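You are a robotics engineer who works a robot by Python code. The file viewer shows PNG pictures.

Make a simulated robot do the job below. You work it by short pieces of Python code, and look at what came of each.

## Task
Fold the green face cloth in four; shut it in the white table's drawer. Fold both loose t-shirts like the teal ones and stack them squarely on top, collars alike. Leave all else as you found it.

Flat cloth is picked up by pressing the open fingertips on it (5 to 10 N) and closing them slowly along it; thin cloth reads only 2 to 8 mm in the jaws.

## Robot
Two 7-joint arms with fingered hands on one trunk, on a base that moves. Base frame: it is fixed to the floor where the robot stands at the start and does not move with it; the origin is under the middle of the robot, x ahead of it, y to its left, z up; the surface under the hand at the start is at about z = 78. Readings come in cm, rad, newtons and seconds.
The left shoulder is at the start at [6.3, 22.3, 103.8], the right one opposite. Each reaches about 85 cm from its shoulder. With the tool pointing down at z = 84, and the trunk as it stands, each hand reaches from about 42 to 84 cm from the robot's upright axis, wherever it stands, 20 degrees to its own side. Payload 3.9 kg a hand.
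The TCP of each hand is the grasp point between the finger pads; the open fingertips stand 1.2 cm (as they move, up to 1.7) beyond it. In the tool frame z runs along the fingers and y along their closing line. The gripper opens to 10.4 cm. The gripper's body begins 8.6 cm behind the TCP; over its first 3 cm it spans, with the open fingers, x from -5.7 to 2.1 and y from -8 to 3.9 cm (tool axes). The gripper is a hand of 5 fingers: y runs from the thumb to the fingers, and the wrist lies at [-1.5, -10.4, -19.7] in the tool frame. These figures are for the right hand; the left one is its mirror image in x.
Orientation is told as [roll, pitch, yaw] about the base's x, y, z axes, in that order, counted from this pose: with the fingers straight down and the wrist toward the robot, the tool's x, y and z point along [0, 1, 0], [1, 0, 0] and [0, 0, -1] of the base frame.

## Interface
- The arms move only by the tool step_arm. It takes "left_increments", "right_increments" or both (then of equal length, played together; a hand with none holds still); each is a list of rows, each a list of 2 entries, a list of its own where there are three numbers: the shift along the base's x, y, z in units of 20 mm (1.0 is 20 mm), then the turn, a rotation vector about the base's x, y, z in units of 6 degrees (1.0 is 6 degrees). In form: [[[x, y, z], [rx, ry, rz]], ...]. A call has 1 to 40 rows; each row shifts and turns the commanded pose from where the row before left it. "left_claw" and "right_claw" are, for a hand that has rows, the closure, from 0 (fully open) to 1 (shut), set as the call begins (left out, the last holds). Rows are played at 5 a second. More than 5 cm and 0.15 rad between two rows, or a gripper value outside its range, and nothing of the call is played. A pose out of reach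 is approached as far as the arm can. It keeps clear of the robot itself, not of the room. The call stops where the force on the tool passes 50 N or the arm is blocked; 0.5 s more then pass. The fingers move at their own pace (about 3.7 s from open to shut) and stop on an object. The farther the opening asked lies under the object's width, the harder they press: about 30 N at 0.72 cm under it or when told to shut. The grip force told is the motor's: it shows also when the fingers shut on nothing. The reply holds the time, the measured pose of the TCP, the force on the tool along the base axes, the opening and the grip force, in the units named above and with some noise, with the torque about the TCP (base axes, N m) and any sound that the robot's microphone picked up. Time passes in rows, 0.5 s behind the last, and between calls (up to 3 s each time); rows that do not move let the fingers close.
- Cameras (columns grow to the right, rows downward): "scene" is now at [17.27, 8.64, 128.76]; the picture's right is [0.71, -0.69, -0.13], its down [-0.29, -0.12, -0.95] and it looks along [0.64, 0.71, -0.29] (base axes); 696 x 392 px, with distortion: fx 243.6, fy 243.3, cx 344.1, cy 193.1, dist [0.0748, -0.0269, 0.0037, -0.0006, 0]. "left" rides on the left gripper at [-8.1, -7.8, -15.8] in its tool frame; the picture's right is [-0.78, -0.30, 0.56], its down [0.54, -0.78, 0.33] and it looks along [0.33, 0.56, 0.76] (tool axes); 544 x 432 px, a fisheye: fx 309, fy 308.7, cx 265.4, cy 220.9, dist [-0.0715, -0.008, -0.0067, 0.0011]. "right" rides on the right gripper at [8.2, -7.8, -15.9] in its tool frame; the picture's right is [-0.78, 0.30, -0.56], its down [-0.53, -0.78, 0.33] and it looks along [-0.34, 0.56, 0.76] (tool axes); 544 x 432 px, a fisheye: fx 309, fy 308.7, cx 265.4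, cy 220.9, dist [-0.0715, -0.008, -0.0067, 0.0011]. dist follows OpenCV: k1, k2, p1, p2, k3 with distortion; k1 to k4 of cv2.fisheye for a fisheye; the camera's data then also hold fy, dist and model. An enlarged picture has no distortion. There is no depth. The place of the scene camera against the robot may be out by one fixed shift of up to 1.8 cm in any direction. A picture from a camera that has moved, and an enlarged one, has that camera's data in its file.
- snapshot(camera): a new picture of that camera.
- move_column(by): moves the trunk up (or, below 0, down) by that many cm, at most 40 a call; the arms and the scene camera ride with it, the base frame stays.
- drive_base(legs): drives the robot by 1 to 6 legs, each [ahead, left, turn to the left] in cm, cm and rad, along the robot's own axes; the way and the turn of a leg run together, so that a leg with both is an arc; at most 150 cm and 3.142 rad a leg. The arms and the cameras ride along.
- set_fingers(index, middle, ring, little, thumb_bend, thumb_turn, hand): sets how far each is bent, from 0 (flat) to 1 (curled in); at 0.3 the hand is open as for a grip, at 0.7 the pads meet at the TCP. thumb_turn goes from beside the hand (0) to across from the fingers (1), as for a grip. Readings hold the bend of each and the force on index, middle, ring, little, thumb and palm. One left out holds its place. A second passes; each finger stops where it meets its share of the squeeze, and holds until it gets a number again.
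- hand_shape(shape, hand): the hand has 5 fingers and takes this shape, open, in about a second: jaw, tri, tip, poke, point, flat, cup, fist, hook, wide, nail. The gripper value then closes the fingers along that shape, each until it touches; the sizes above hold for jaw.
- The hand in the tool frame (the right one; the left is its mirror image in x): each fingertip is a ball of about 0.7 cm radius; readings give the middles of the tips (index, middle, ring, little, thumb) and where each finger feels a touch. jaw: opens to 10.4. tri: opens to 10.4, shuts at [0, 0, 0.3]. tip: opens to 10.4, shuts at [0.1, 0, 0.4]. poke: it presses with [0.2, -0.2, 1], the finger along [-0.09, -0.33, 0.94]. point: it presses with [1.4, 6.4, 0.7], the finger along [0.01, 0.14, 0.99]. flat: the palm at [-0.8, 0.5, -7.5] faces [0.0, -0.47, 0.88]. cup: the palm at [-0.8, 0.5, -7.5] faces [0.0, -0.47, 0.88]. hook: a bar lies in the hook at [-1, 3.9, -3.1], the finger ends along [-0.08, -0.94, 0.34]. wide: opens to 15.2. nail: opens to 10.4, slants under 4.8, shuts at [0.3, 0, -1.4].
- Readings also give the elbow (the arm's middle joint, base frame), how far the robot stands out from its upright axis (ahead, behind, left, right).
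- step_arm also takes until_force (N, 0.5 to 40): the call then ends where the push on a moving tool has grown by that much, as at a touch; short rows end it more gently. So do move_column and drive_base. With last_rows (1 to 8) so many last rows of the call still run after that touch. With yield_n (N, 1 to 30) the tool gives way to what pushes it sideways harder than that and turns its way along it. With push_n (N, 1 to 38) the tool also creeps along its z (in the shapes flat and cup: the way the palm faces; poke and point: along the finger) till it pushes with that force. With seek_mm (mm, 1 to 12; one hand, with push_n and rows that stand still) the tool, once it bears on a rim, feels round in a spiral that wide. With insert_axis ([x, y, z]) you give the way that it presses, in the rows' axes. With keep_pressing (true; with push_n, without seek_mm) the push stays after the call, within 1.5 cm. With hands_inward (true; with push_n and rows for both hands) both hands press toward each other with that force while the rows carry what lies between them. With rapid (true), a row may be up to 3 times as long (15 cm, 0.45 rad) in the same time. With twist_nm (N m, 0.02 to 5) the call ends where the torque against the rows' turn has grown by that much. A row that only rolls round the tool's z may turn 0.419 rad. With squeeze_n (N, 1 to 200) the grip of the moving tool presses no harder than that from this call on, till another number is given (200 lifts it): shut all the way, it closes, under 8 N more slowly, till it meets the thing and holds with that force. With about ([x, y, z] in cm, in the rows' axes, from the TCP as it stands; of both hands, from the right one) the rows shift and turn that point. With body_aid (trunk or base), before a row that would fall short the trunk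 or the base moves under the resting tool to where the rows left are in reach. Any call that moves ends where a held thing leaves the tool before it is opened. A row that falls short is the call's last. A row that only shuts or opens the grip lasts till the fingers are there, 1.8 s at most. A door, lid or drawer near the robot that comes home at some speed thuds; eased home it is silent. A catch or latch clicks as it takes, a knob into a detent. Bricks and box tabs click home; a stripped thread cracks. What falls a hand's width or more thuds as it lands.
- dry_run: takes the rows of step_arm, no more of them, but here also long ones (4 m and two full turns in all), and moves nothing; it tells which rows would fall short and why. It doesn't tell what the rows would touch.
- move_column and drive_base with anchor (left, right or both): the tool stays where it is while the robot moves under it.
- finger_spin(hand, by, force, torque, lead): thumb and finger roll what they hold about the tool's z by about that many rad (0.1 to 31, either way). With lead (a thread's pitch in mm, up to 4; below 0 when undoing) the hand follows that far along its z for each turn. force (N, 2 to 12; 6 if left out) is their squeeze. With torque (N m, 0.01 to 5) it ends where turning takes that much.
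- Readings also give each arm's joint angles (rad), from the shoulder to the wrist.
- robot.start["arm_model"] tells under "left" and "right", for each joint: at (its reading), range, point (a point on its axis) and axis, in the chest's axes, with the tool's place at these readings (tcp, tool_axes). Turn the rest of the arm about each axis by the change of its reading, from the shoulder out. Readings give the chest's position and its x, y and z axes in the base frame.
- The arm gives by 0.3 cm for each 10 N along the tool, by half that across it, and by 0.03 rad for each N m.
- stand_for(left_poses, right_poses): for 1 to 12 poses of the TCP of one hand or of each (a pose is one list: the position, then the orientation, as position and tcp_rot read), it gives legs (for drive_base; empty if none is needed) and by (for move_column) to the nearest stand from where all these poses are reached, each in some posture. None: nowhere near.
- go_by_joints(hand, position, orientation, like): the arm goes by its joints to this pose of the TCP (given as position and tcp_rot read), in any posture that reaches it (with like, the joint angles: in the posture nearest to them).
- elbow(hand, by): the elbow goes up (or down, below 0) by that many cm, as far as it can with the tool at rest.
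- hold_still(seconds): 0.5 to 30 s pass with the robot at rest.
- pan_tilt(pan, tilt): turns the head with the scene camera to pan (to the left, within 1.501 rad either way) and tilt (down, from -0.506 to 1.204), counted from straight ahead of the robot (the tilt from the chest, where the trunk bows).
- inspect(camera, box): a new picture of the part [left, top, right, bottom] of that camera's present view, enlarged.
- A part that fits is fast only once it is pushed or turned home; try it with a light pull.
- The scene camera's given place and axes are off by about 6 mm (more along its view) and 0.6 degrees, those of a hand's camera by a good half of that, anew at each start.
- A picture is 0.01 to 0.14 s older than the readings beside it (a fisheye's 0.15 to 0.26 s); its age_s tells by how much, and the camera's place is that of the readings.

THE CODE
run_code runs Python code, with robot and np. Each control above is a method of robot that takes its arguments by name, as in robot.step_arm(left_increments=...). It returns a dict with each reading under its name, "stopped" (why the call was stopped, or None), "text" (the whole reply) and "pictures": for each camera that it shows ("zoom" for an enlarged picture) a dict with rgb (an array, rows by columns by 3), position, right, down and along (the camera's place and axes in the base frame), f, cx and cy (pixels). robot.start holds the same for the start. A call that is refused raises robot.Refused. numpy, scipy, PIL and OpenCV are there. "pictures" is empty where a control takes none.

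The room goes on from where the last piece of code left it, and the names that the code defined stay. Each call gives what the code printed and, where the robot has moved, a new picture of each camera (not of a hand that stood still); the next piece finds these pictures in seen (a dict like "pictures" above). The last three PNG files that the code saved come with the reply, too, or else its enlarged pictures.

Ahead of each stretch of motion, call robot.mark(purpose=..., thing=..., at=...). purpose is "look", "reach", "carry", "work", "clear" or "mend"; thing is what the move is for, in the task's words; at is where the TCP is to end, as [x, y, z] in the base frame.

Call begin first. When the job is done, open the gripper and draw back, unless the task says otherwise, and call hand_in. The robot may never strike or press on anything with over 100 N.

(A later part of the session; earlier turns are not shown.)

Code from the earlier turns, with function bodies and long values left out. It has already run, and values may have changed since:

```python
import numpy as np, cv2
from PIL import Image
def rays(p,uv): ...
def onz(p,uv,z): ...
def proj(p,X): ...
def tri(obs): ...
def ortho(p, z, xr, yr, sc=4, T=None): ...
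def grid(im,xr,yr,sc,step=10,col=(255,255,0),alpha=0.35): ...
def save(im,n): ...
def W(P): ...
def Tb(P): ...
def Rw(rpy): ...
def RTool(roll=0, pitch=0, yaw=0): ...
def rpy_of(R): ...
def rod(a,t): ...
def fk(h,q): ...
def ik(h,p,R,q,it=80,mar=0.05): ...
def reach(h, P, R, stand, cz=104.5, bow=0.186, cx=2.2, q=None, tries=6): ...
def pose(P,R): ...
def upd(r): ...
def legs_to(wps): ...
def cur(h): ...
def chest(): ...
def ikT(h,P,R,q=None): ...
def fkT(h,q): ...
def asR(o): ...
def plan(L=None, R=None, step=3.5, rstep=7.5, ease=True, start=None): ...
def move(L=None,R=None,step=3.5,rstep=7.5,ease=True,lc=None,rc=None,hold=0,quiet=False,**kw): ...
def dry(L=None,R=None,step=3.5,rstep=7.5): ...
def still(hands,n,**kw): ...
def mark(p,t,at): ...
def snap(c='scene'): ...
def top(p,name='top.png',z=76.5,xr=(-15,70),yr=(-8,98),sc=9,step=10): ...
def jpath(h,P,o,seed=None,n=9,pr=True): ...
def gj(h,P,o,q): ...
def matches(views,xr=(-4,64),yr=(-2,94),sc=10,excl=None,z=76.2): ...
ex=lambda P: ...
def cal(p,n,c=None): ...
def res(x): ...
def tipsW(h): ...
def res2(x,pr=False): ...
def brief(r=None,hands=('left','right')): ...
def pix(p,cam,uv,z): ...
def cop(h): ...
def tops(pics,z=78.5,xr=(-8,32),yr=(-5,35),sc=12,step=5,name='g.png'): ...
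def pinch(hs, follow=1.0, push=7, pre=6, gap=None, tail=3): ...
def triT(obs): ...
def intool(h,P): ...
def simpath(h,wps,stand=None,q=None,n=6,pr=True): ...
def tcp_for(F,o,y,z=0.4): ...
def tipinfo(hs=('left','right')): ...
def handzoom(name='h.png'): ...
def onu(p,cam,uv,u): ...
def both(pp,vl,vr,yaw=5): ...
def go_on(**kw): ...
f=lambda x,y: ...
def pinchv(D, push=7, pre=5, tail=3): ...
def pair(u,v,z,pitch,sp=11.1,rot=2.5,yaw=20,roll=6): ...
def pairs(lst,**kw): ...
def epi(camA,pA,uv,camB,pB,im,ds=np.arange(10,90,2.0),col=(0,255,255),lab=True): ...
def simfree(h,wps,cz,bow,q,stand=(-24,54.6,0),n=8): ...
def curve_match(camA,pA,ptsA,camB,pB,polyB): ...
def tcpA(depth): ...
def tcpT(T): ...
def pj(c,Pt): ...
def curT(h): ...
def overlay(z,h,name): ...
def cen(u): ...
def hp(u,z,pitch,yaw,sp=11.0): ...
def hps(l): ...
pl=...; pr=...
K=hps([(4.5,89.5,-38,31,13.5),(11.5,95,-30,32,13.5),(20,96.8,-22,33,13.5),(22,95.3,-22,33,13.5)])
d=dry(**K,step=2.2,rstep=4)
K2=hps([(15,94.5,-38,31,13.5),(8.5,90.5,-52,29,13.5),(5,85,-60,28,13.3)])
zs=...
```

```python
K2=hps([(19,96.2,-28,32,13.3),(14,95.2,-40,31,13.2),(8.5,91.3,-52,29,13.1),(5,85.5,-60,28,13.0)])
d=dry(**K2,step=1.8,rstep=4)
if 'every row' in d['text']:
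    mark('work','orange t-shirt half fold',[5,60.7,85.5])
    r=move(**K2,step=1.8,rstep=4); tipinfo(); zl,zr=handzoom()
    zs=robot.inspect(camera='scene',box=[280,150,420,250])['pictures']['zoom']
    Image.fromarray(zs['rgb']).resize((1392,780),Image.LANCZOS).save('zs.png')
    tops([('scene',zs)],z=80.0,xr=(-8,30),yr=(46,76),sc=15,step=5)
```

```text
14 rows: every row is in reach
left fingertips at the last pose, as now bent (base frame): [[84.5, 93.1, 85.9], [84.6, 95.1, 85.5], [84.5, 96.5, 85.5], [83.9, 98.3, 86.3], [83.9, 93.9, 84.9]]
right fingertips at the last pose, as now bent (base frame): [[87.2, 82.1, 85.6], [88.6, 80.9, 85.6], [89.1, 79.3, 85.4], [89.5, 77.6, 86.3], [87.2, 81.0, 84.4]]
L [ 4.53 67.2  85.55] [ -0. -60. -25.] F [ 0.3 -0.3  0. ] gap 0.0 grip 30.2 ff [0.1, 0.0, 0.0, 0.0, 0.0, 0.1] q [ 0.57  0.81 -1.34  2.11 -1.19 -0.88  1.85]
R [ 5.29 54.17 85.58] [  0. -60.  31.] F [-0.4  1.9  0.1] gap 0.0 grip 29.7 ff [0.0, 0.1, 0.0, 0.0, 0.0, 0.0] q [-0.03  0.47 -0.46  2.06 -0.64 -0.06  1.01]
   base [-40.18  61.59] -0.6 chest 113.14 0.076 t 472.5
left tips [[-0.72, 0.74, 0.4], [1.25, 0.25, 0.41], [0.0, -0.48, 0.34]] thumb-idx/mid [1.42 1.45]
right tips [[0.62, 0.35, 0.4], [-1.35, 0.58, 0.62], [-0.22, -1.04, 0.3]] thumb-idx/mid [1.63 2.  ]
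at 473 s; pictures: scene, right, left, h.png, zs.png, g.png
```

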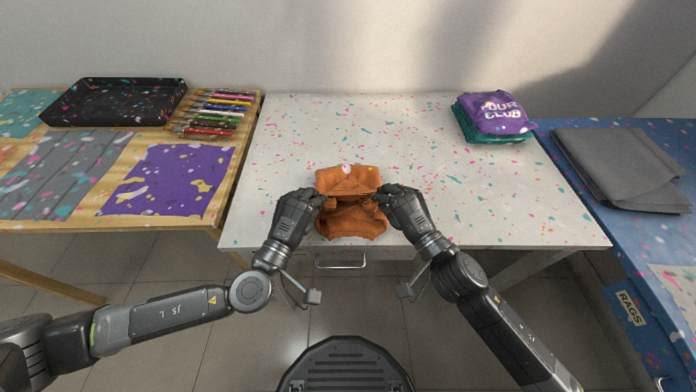

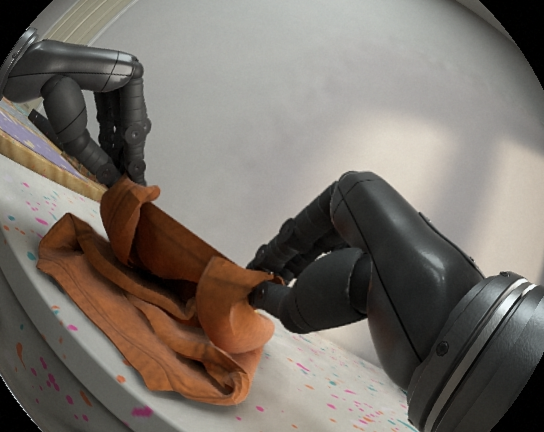

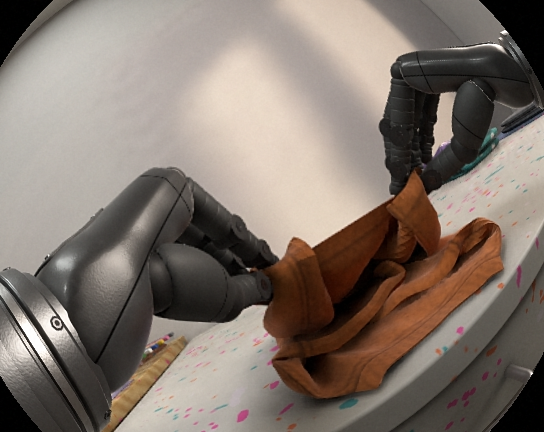

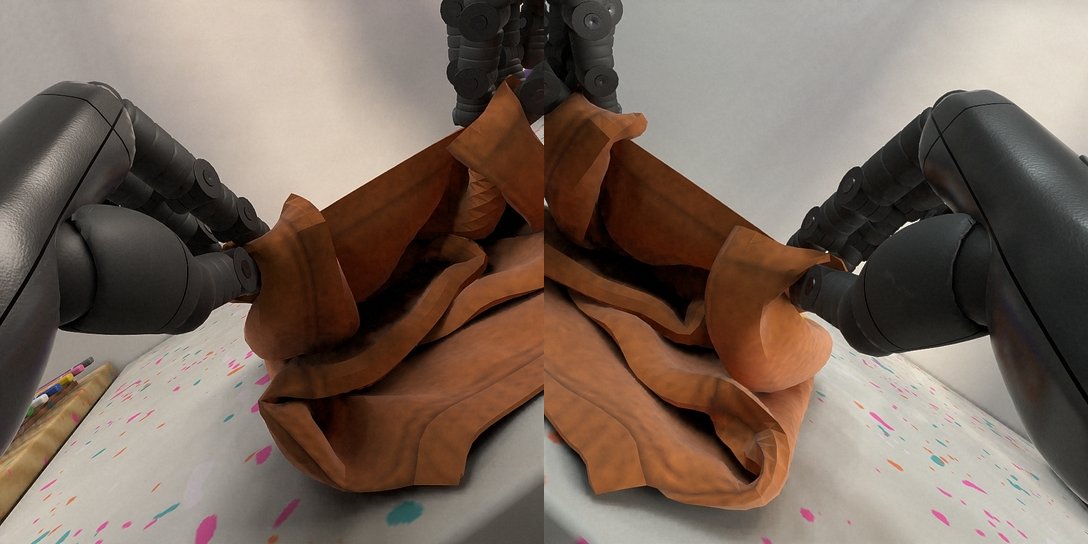

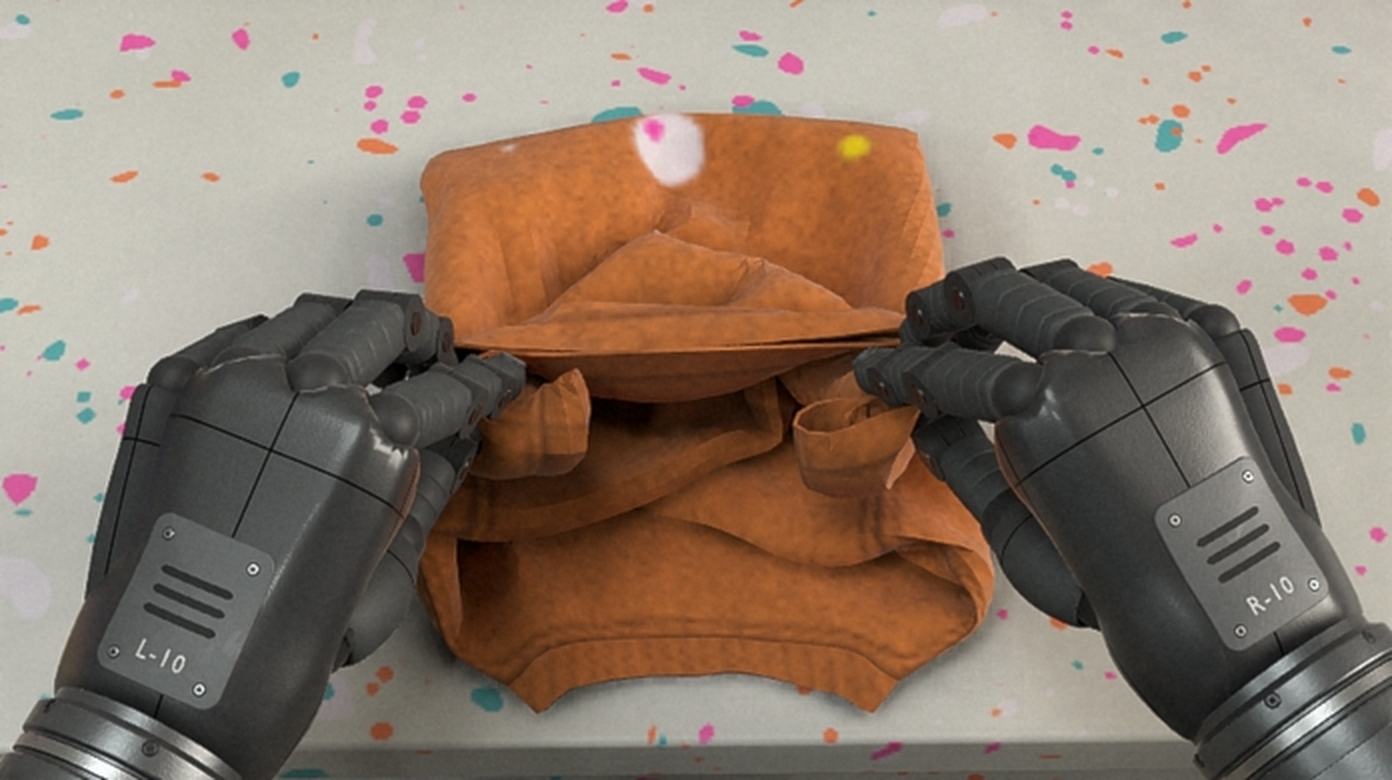

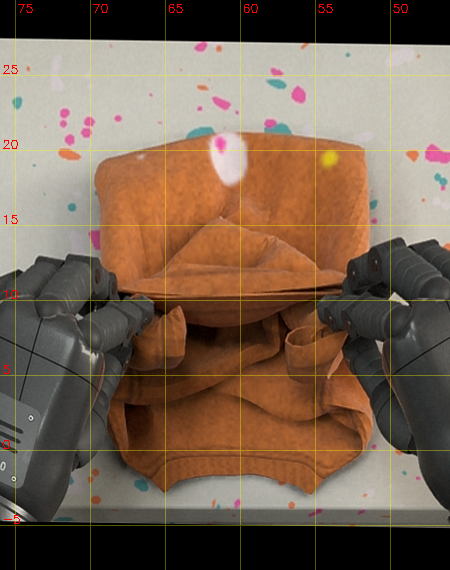

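```python
K=hps([(3.4,83.0,-52,28,12.4)])
K2=hps([(2.4,82.6,-50,28,12.4)])
K3=hps([(-1.5,82.3,-42,28,12.6),(-3,84.5,-32,29,12.6),(-1,88,-20,31,12.6)])
d=dry(L=K['L']+K2['L']+K3['L'],R=K['R']+K2['R']+K3['R'],step=1.5,rstep=4)
if 'every row' in d['text']:
    mark('work','orange t-shirt half fold',[3.4,60.6,83])
    r=move(**K,step=1.0,rstep=4,quiet=True)
    mark('clear','orange t-shirt',[-1,60.4,88])
    r=go_on(**K2,step=0.3,rstep=4,lc=0.8,rc=0.8,quiet=True)
    r=go_on(**K3,step=1.5,rstep=5); zl,zr=handzoom()
    zs=robot.inspect(camera='scene',box=[280,150,420,250])['pictures']['zoom']
    Image.fromarray(zs['rgb']).resize((1392,780),Image.LANCZOS).save('zs.png')
    tops([('scene',zs)],z=80.0,xr=(-8,30),yr=(46,76),sc=15,step=5)
```

```text
12 rows: every row is in reach
left fingertips at the last pose, as now bent (base frame): [[78.8, 91.3, 87.8], [78.9, 93.3, 87.7], [79.0, 94.8, 88.0], [79.2, 96.4, 89.2], [77.9, 92.3, 87.5]]
right fingertips at the last pose, as now bent (base frame): [[81.3, 80.7, 87.7], [82.8, 79.6, 87.5], [83.3, 78.0, 87.9], [84.3, 76.9, 89.1], [81.0, 79.3, 87.3]]
STOPPED: stopped in row 5 (left hand): the held thing left the tool; the commanded pose is now the measured one
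stopped in row 5 (left hand) the held thing left the tool; the commanded pose is now the measured one
L [-2.65 66.58 82.96] [ -0. -38. -25.] F [ 0.2 -0.  -0.3] gap 2.25 grip 0.1 ff [0.0, 0.0, 0.0, 0.0, 0.0, 0.0] q [ 0.59  0.84 -1.41  2.38 -0.61 -1.06  1.38]
R [-2.   53.99 82.95] [ -0. -37.  32.] F [-0.5  1.2  0.1] gap 2.18 grip 0.0 ff [0.0, 0.0, 0.1, 0.1, 0.0, 0.0] q [ 0.14  0.81 -0.81  2.36 -0.29 -0.66  0.91]
   base [-40.18  61.59] -0.6 chest 113.18 0.076 t 476.9
L [-1.26 66.65 87.97] [ -0. -20. -28.] F [ 0.1  0.2 -0.3] gap 2.29 grip 0.0 ff [0.1, 0.0, 0.0, 0.0, 0.1, 0.0] q [ 0.93  0.78 -1.28  2.46  0.21 -1.3   1.1 ]
R [-0.69 54.09 87.94] [ -0. -20.  34.] F [-0.4  1.1 -0.4] gap 2.18 grip 0.1 ff [0.0, 0.1, 0.1, 0.1, 0.0, 0.1] q [ 0.63  0.8  -0.89  2.43  0.39 -1.15  0.7 ]
   base [-40.18  61.59] -0.6 chest 113.18 0.076 t 478.4
at 478 s; pictures: scene, right, left, h.png, zs.png, g.png
```

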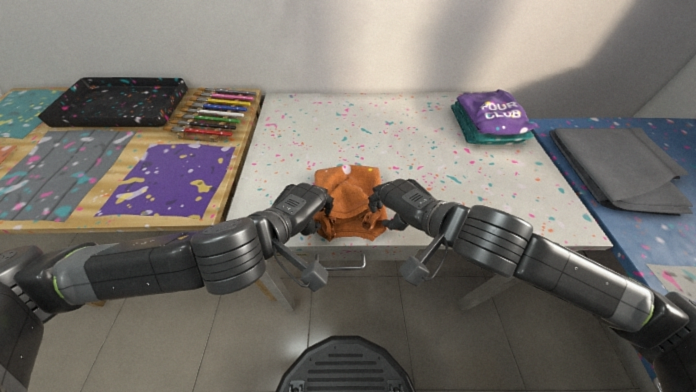

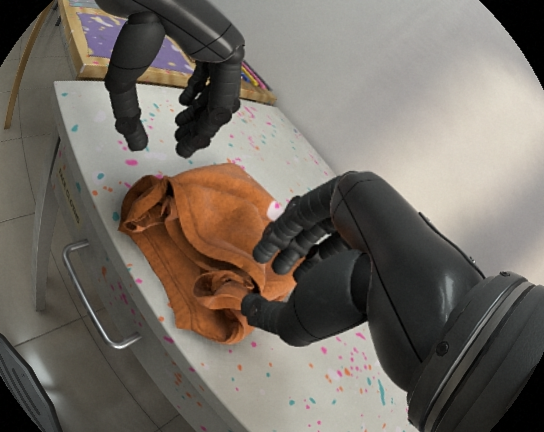

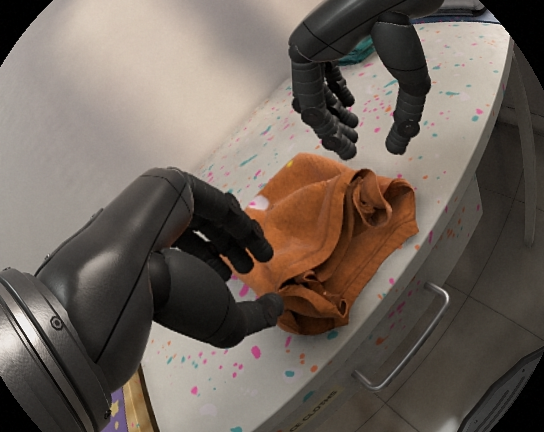

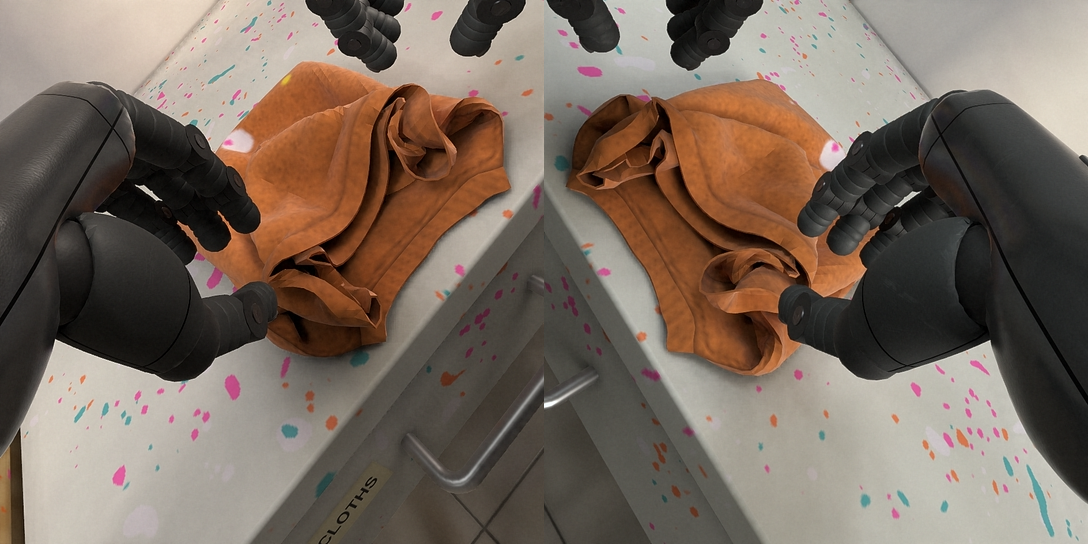

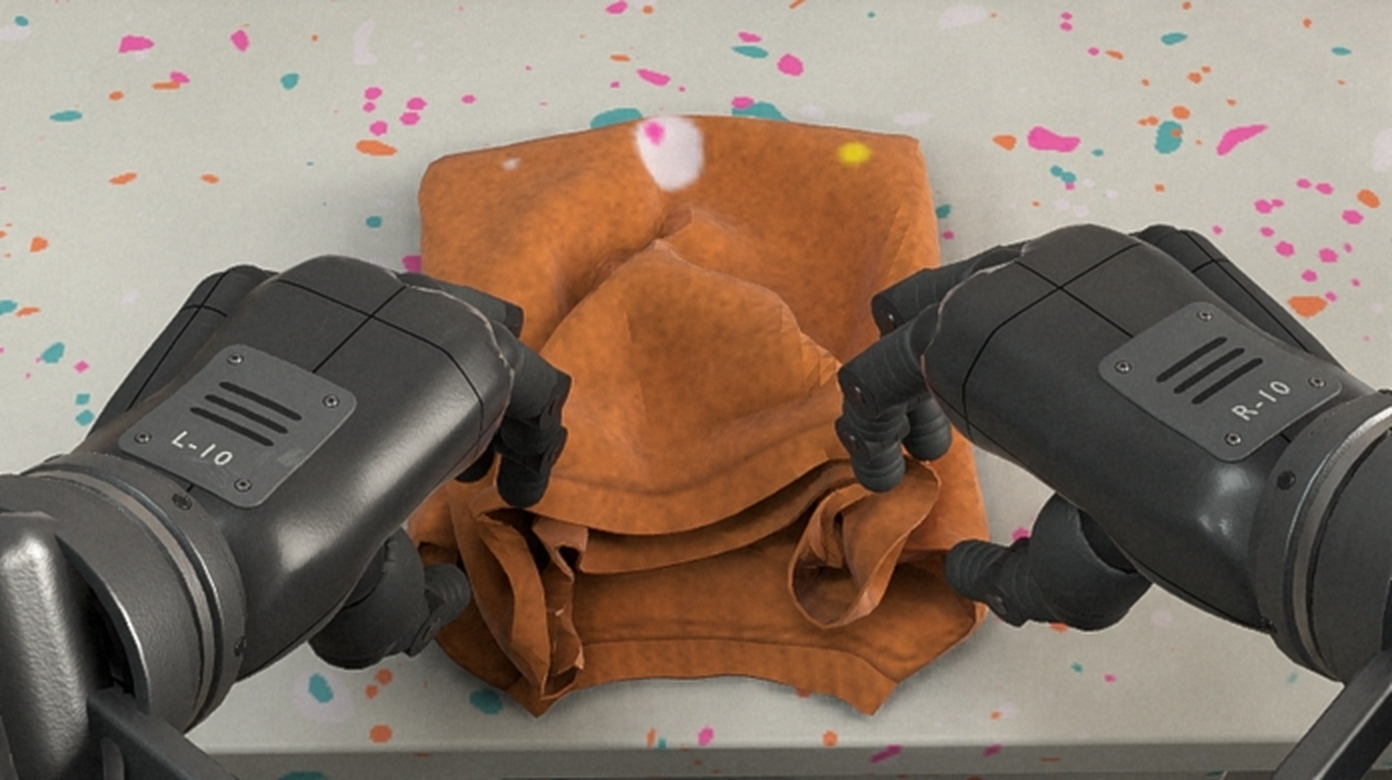

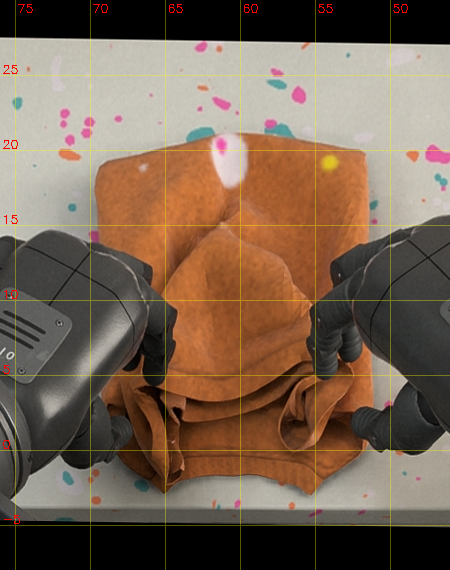

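```python
zl=robot.inspect(camera='left',box=[220,140,430,350])['pictures']['zoom']
Image.fromarray(zl['rgb']).resize((1088,1088),Image.LANCZOS).save('zl.png')
zr=robot.inspect(camera='right',box=[105,145,315,355])['pictures']['zoom']
Image.fromarray(zr['rgb']).resize((1088,1088),Image.LANCZOS).save('zr.png')
```

```text
at 478 s; pictures: zl.png, zr.png
```

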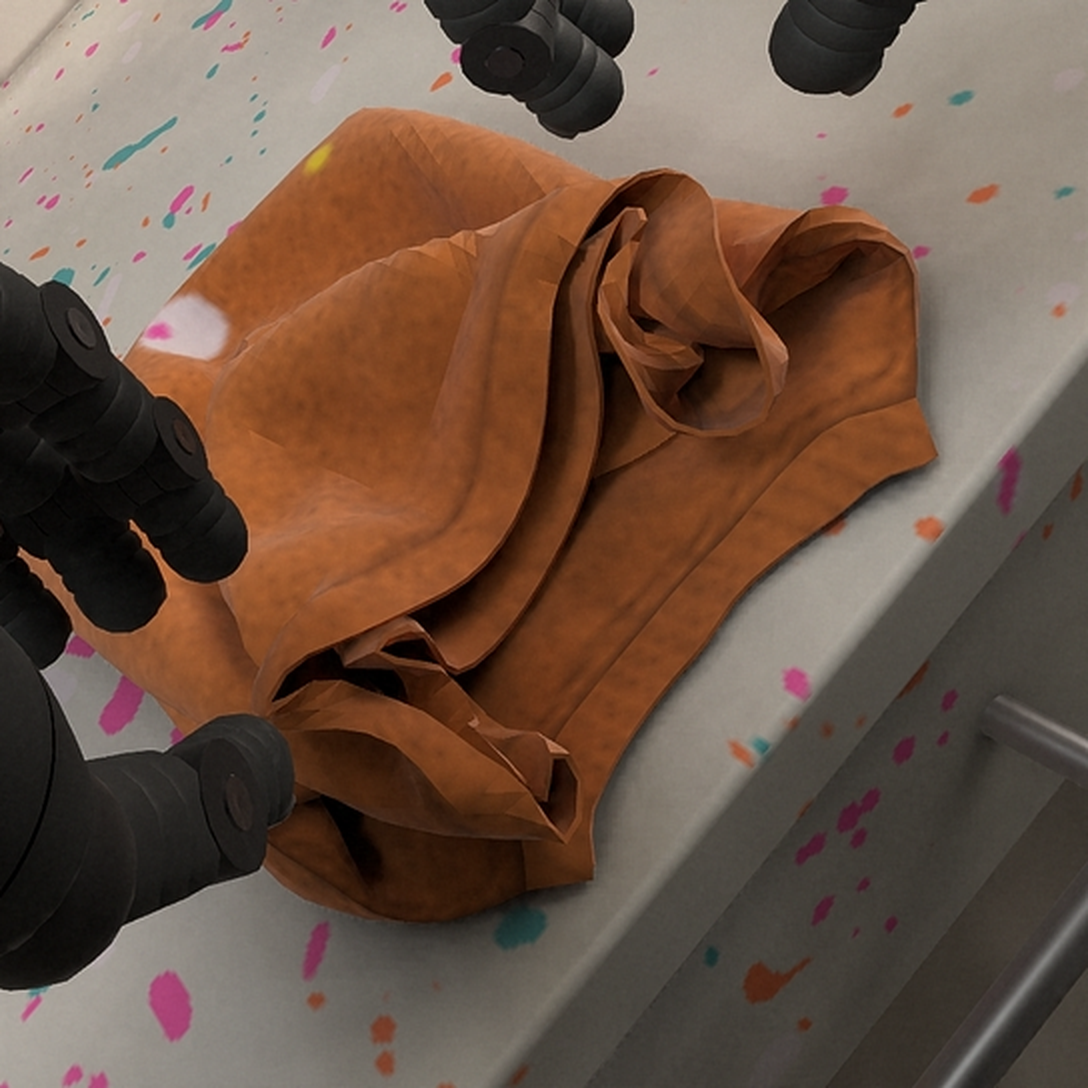

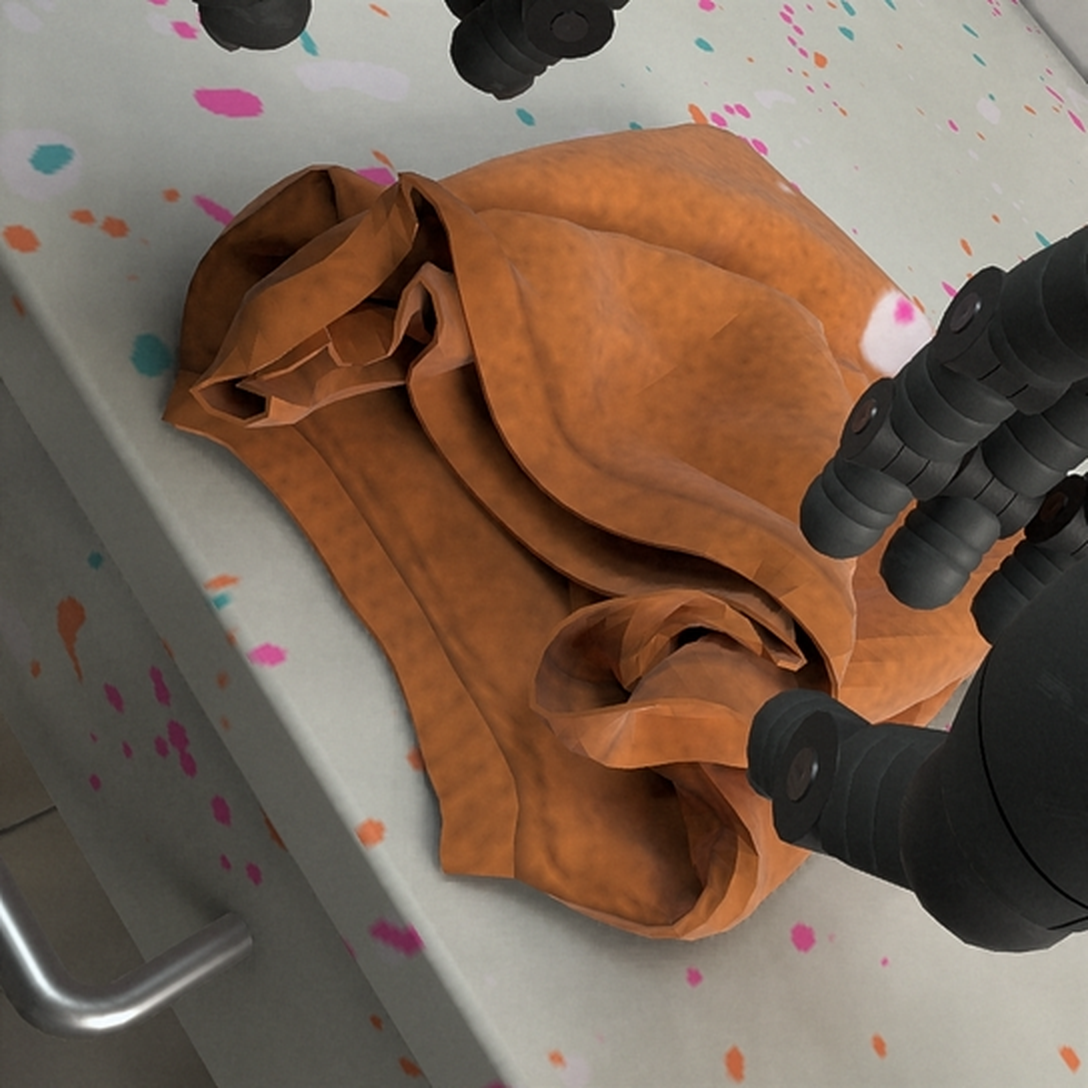

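```python
hL=np.array([(272,700),(300,660),(370,628),(450,590),(505,535),(538,460),(550,370),(555,300),(580,240),(620,185),(665,168)])/2
hR=np.array([(403,178),(440,215),(458,280),(475,370),(500,440),(545,495),(620,535),(700,560),(770,595),(820,645),(835,695)])/2
print(curve_match('left',zl,hL[1:-1],'scene',zs,np.array([(470,500),(520,505),(580,520),(650,533),(720,520),(780,487),(830,462),(900,455),(935,465)])/2))
print(curve_match('right',zr,hR[1:-1],'scene',zs,np.array([(470,500),(520,505),(580,520),(650,533),(720,520),(780,487),(830,462),(900,455),(935,465)])/2))
print('dot',triT([('left',zl,(158/2,331/2)),('right',zr,(902/2,311/2)),('scene',zs,(654/2,132/2))]))
print('yellow',triT([('left',zl,(318/2,158/2)),('scene',zs,(853/2,153/2))]))
print('Ltip',triT([('left',zl,(565/2,840/2)),('right',zr,(190/2,393/2)),('scene',zs,(543/2,697/2))]))
print('Lcorner',triT([('right',zr,(403/2,176/2)),('left',zl,(262/2,712/2))]))
print('Rcorner',triT([('left',zl,(665/2,170/2)),('scene',zs,(935/2,467/2))]))
print('pleat apex',triT([('right',zr,(825/2,335/2)),('scene',zs,(660/2,247/2))]))
print('far L',triT([('right',zr,(705/2,127/2)),('scene',zs,(428/2,162/2))]),'far R',triT([('left',zl,(362/2,110/2)),('scene',zs,(917/2,140/2))]))
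```

```text
[[ 2.89 66.06 82.5   0.08]
 [ 3.35 64.67 81.16  0.26]
 [ 3.78 62.91 79.66  0.12]
 [ 3.58 61.26 79.66  0.03]
 [ 3.36 59.69 80.53  0.06]
 [ 3.43 58.24 81.84  0.14]
 [ 3.16 57.34 83.17  0.05]
 [ 3.88 55.84 83.07  0.14]
 [ 4.   54.37 83.1   0.16]]
[[ 2.55 65.7  82.97  0.09]
 [ 2.71 64.59 82.19  0.1 ]
 [ 3.51 63.41 80.31  0.16]
 [ 3.51 61.9  79.73  0.1 ]
 [ 3.73 60.36 79.68  0.08]
 [ 3.88 58.59 80.69  0.42]
 [ 3.99 57.06 82.03  0.05]
 [ 3.9  55.58 83.08  0.14]
 [ 3.79 54.19 83.48  0.27]]
dot (array([19.98, 61.38, 80.45]), array([3. , 2.5, 2. ]))
yellow (array([18.38, 54.31, 80.92]), array([1.9, 1.7]))
Ltip (array([-1.7 , 65.16, 78.97]), array([5.4, 0.7, 3.5]))
Lcorner (array([ 3.1 , 67.33, 82.21]), array([0.4, 0.4]))
Rcorner (array([ 4.44, 52.96, 81.94]), array([2.8, 2. ]))
pleat apex (array([13.53, 61.06, 81.7 ]), array([2.4, 1.9]))
far L (array([18.7 , 69.66, 79.93]), array([5.2, 4.6])) far R (array([19.67, 51.79, 80.15]), array([1.4, 1.3]))
at 478 s; pictures: none, as the robot has not moved
```

```python
K=hps([(3.6,86.5,8,34,11.4),(3.8,83.5,18,35,11.2),(3.2,81.6,18,35,11.2)])
K2=hps([(0.8,81.3,18,35,12.0),(-1.9,81.2,18,35,13.0),(-2.4,83.5,16,34,13.2),(3,88,8,28,13)])
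d=dry(L=K['L']+K2['L'],R=K['R']+K2['R'],step=1.5,rstep=6)
if 'every row' in d['text']:
    mark('work','orange t-shirt, smooth the fold',[-1.9,60.4,81.2])
    r=move(**K,step=1.5,rstep=7,lc=0.55,rc=0.55)
    r=go_on(**K2,step=1.2,rstep=5); zl,zr=handzoom()
    zs=robot.inspect(camera='scene',box=[280,150,420,250])['pictures']['zoom']
    Image.fromarray(zs['rgb']).resize((1392,780),Image.LANCZOS).save('zs.png')
    ps=snap('scene'); pl=snap('left'); pr=snap('right')
    tops([('scene',zs),('left',pl),('right',pr)],z=80.0,xr=(-8,30),yr=(46,76),sc=15,step=5)
```

```text
19 rows: every row is in reach
left fingertips at the last pose, as now bent (base frame): [[83.5, 92.5, 87.4], [83.9, 94.2, 87.5], [84.3, 95.8, 87.8], [85.0, 97.1, 89.0], [80.2, 93.9, 88.0]]
right fingertips at the last pose, as now bent (base frame): [[86.1, 82.5, 87.4], [87.3, 81.2, 87.4], [88.4, 80.1, 87.8], [89.7, 79.2, 88.9], [83.9, 79.6, 88.0]]
L [ 2.94 66.2  81.59] [ -0.  18. -32.] F [0.2 0.1 0.3] gap 4.7 grip 0.0 ff [0.0, 0.1, 0.0, 0.0, 0.0, 0.1] q [ 1.19  0.52 -1.31  1.88  0.97 -1.45  0.73]
R [ 3.54 55.01 81.61] [ 0. 18. 38.] F [1.  0.3 0.5] gap 4.6 grip 0.1 ff [0.0, 0.0, 0.1, 0.0, 0.0, 0.0] q [ 1.    0.47 -1.05  1.85  0.9  -1.58  0.45]
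   base [-40.18  61.59] -0.6 chest 113.18 0.078 t 481.5
L [ 2.64 67.04 88.09] [  0.   8. -25.] F [-0.   0.3 -0.2] gap 4.72 grip 0.0 ff [0.0, 0.1, 0.1, 0.1, 0.1, 0.1] q [ 1.23  0.59 -1.23  2.09  0.9  -1.53  0.94]
R [ 3.21 54.07 87.96] [ 0.  8. 31.] F [ 0.4  0.3 -0.5] gap 4.6 grip 0.0 ff [0.0, 0.1, 0.0, 0.0, 0.0, 0.1] q [ 1.02  0.56 -0.96  2.07  0.87 -1.6   0.63]
   base [-40.18  61.59] -0.6 chest 113.15 0.078 t 484.8
at 485 s; pictures: scene, right, left, h.png, zs.png, g.png
```

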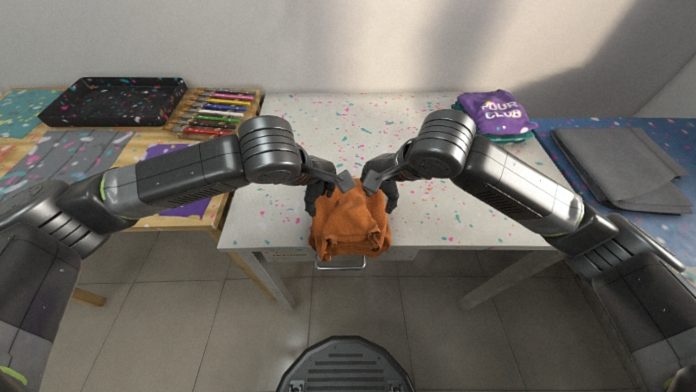

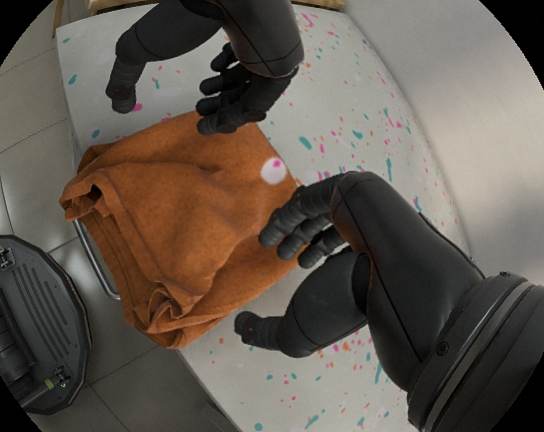

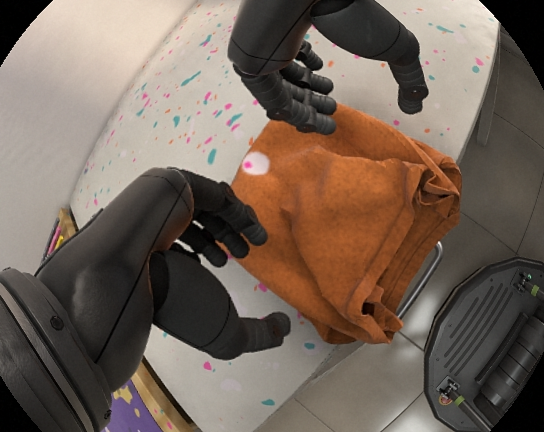

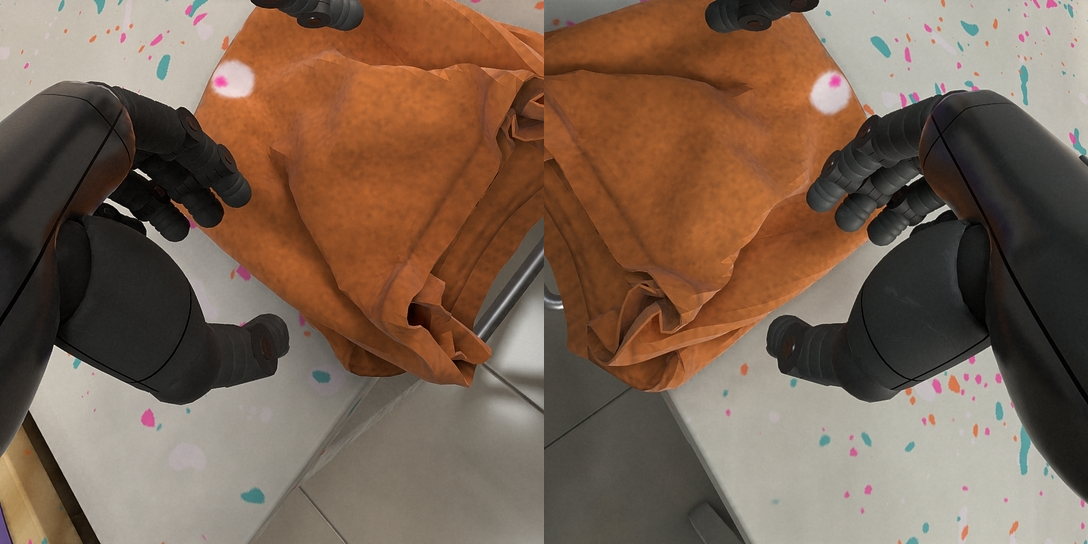

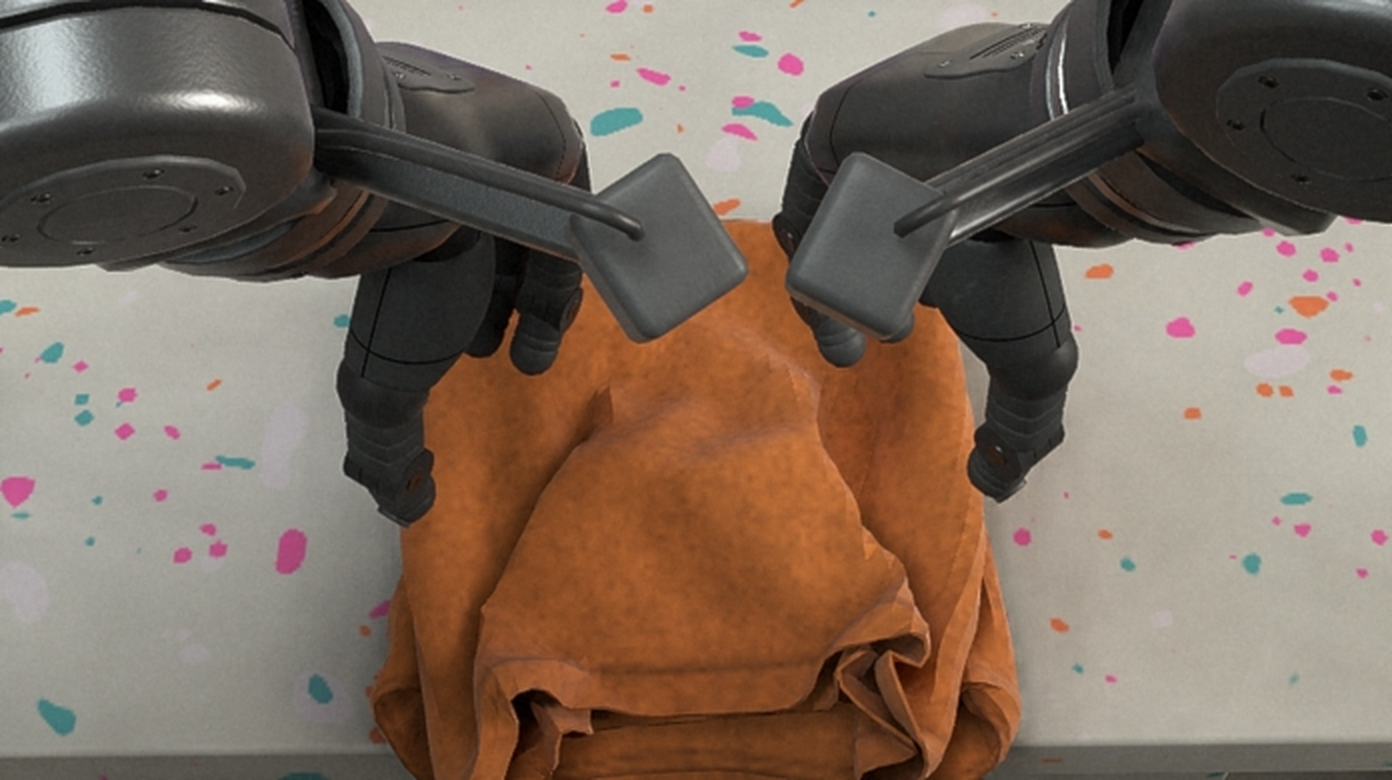

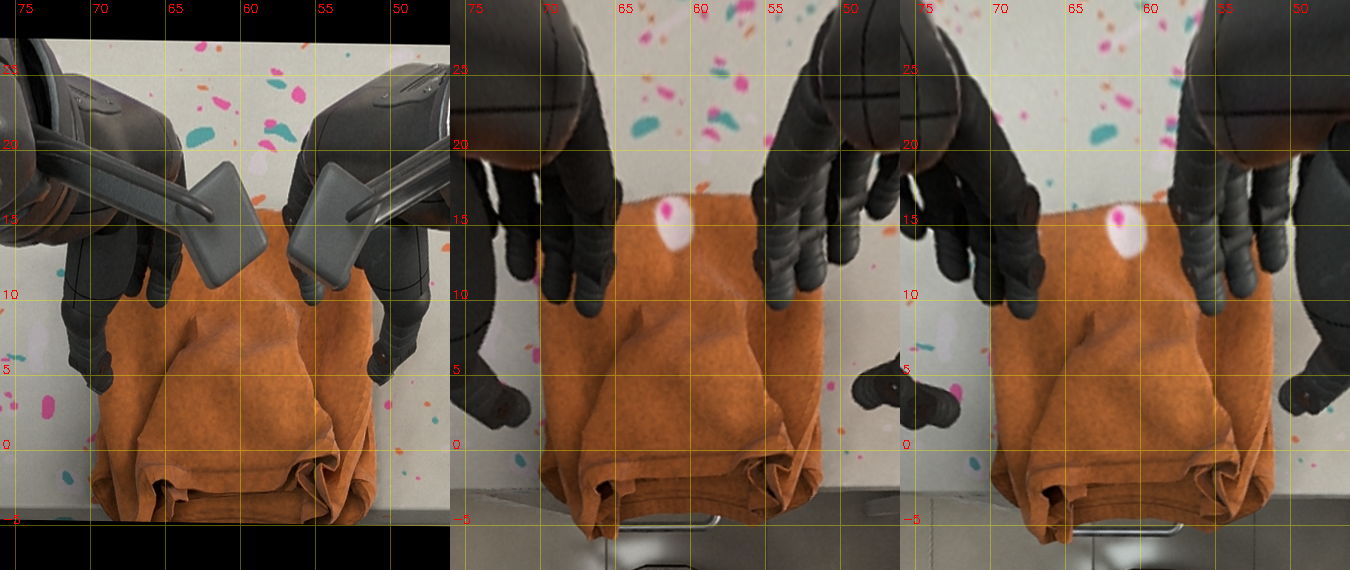

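```python
Lw=[([9,66.8,87.5],(-6,6,-20)),([14,66.6,84],(-11,5,-15))]
Rw_=[([9.5,54.3,87.5],(6,6,24)),([14.6,54.4,84],(11,5,18))]
d=dry(L=Lw,R=Rw_,step=2.5,rstep=5)
if 'every row' in d['text']:
    mark('reach','folded orange t-shirt',[14.3,60.5,79.7])
    r=move(L=Lw,R=Rw_,step=2.5,rstep=5); zl,zr=handzoom()
    zs=robot.inspect(camera='scene',box=[280,165,420,265])['pictures']['zoom']
    Image.fromarray(zs['rgb']).resize((1392,780),Image.LANCZOS).save('zs.png')
    ps=snap('scene'); pl=snap('left'); pr=snap('right')
    tops([('scene',zs),('left',pl),('right',pr)],z=79.6,xr=(-10,25),yr=(46,76),sc=15,step=5)
```

```text
7 rows: every row is in reach
left fingertips at the last pose, as now bent (base frame): [[96.2, 94.6, 83.4], [96.2, 96.2, 83.1], [96.3, 98.0, 83.2], [96.7, 99.6, 84.0], [90.0, 95.5, 83.9]]
right fingertips at the last pose, as now bent (base frame): [[98.6, 85.6, 83.5], [99.4, 84.1, 83.2], [100.3, 82.8, 83.3], [101.4, 81.4, 84.1], [93.6, 82.0, 84.0]]
L [14.03 66.63 83.97] [-11.   5. -15.] F [ 0.2  0.2 -0.1] gap 4.72 grip 0.1 ff [0.0, 0.1, 0.0, 0.1, 0.0, 0.0] q [ 1.16  0.53 -1.16  1.67  0.88 -1.22  0.86]
R [14.64 54.41 84.06] [11.  5. 18.] F [ 0.4  0.1 -0.5] gap 4.6 grip 0.1 ff [0.0, 0.0, 0.1, 0.1, 0.1, 0.0] q [ 0.98  0.45 -0.88  1.63  0.82 -1.34  0.61]
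   base [-40.18  61.59] -0.6 chest 113.1 0.079 t 486.7
at 487 s; pictures: scene, right, left, h.png, zs.png, g.png
```

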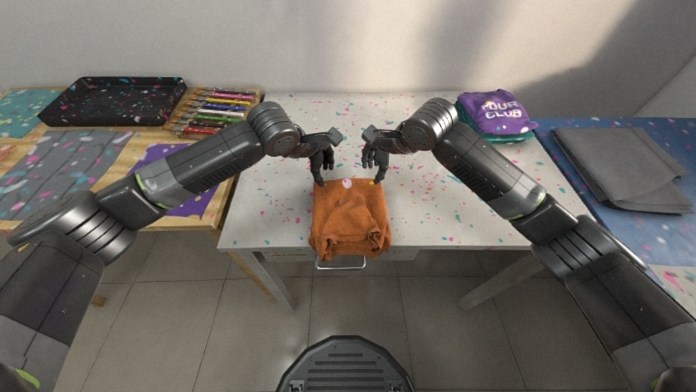

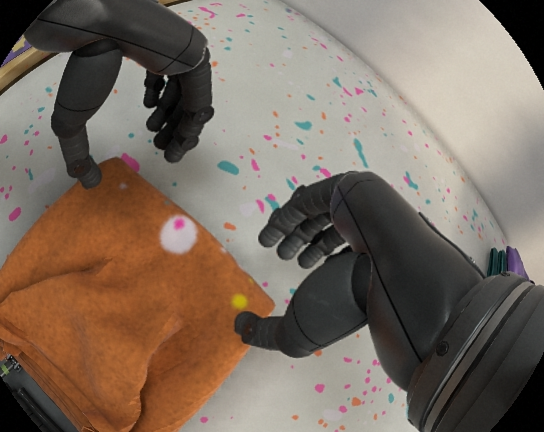

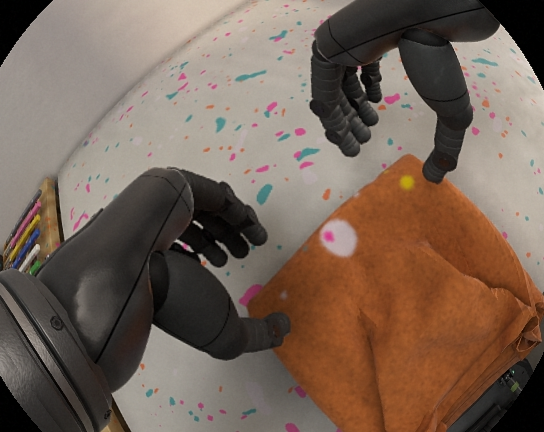

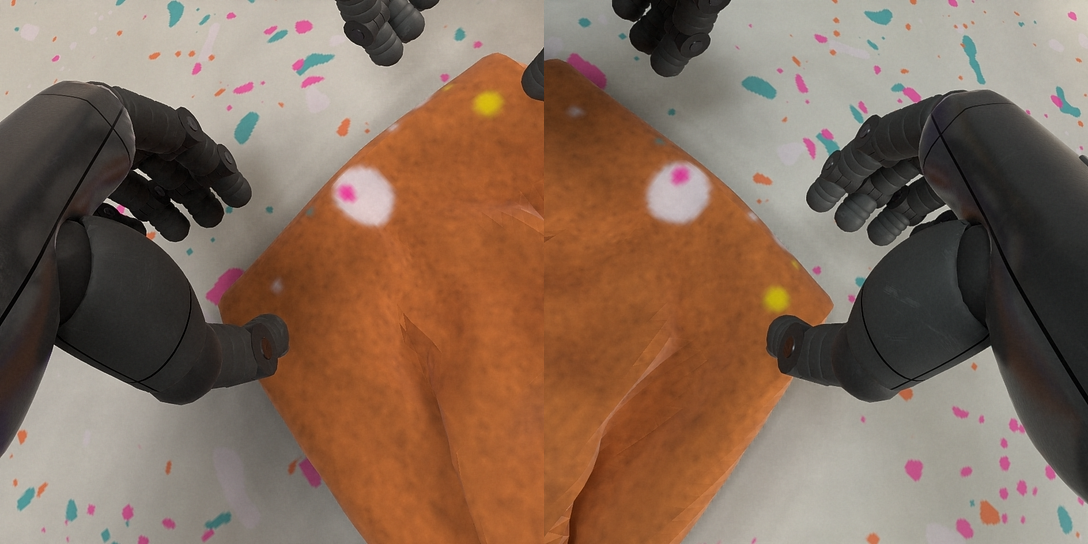

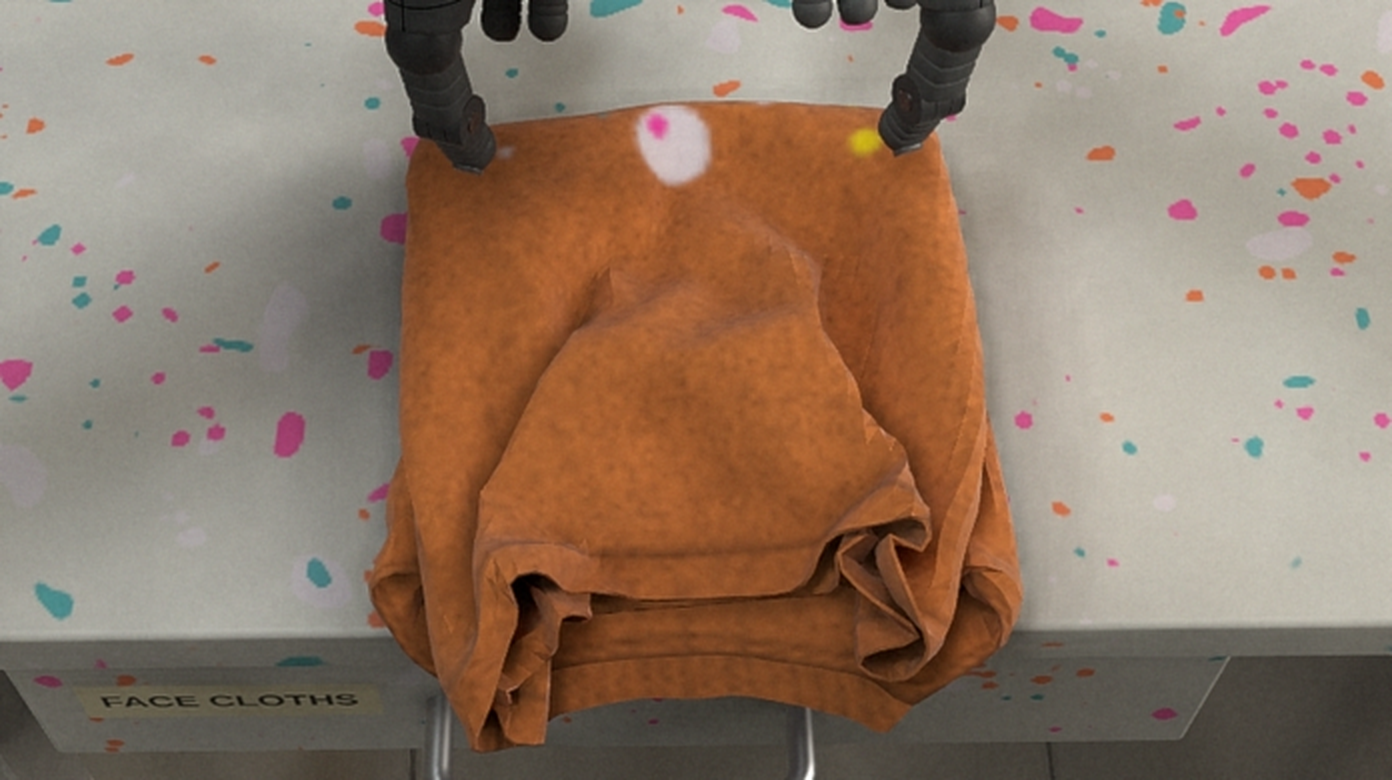

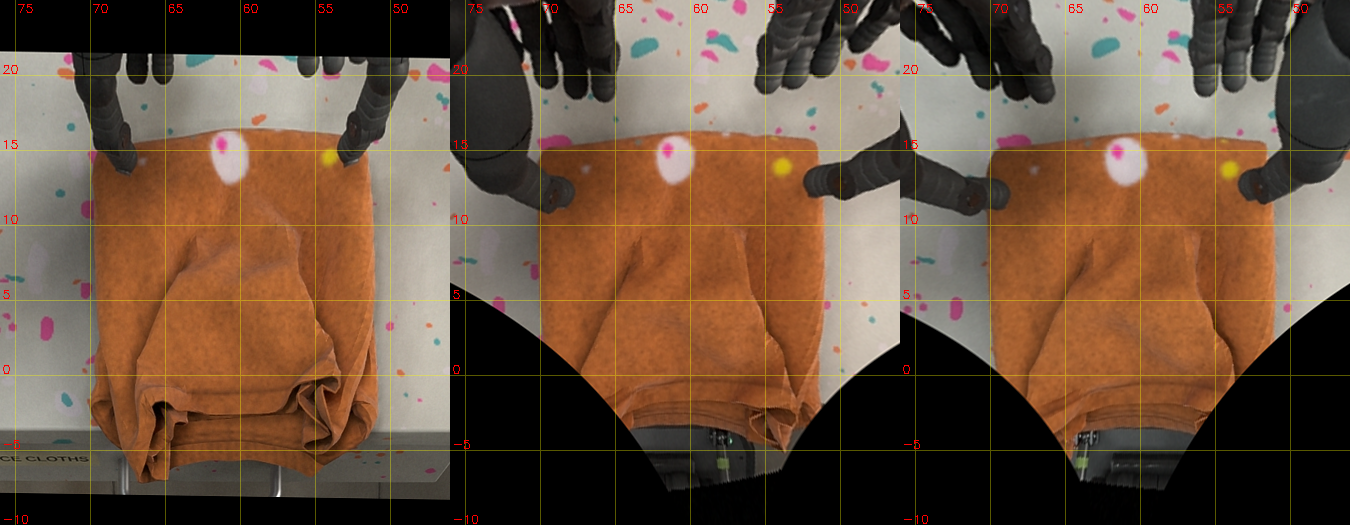

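```python
mark('reach','folded orange t-shirt',[14.1,60.5,79.7])
r=move(L=[([13.9,66.6,79.9],(-11,5,-15))],R=[([14.35,54.55,79.9],(11,5,17.5))],step=1.4)
r=pinchv({'left':[-1.9,.2,0],'right':[-1.9,-.2,0]},push=6); zl,zr=handzoom()
```

```text
L [13.89 66.61 79.9 ] [-11.   5. -15.] F [ 0.3 -0.1  0.5] gap 4.75 grip 0.1 ff [0.0, 0.0, 0.0, 0.0, 0.1, 0.0] q [ 1.1   0.53 -1.21  1.63  0.83 -1.14  0.87]
R [14.4  54.52 79.95] [11.  5. 17.] F [0.3 0.3 0.8] gap 4.62 grip 0.1 ff [0.0, 0.0, 0.0, 0.0, 0.0, 0.0] q [ 0.92  0.45 -0.9   1.6   0.76 -1.25  0.6 ]
   base [-40.18  61.59] -0.6 chest 113.14 0.078 t 488.0
pressed [('left', array([13.87, 66.52, 79.56]), array([ 0.82, -0.81, -4.85])), ('right', array([14.32, 54.59, 79.64]), array([-0.89, -1.8 , -6.12]))]
left_mean force [2.03, -0.28, 5.66]
right_mean force [1.27, 1.12, 5.62]
L [11.95 66.56 79.67] [-11.   5. -15.] F [ 1.2 -0.8  4.7] gap 0.08 grip 30.2 ff [0.0, 0.0, 0.0, 0.0, 0.0, 0.1] q [ 1.07  0.55 -1.21  1.71  0.79 -1.16  0.92]
R [12.44 54.46 79.72] [11.  5. 18.] F [0.6 0.6 4. ] gap 0.21 grip 30.4 ff [0.0, 0.1, 0.0, 0.1, 0.0, 0.0] q [ 0.88  0.48 -0.9   1.68  0.74 -1.27  0.64]
   base [-40.18  61.59] -0.6 chest 113.13 0.077 t 492.2
left tips [[-0.62, 0.35, 0.4], [1.03, 0.62, 0.42], [-0.08, -1.25, 0.22]] thumb-idx/mid [1.7  2.18]
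right tips [[0.79, 0.62, 0.33], [-1.16, 0.54, 0.37], [-0.01, -1.31, 0.26]] thumb-idx/mid [2.09 2.18]
at 492 s; pictures: scene, right, left, h.png
```

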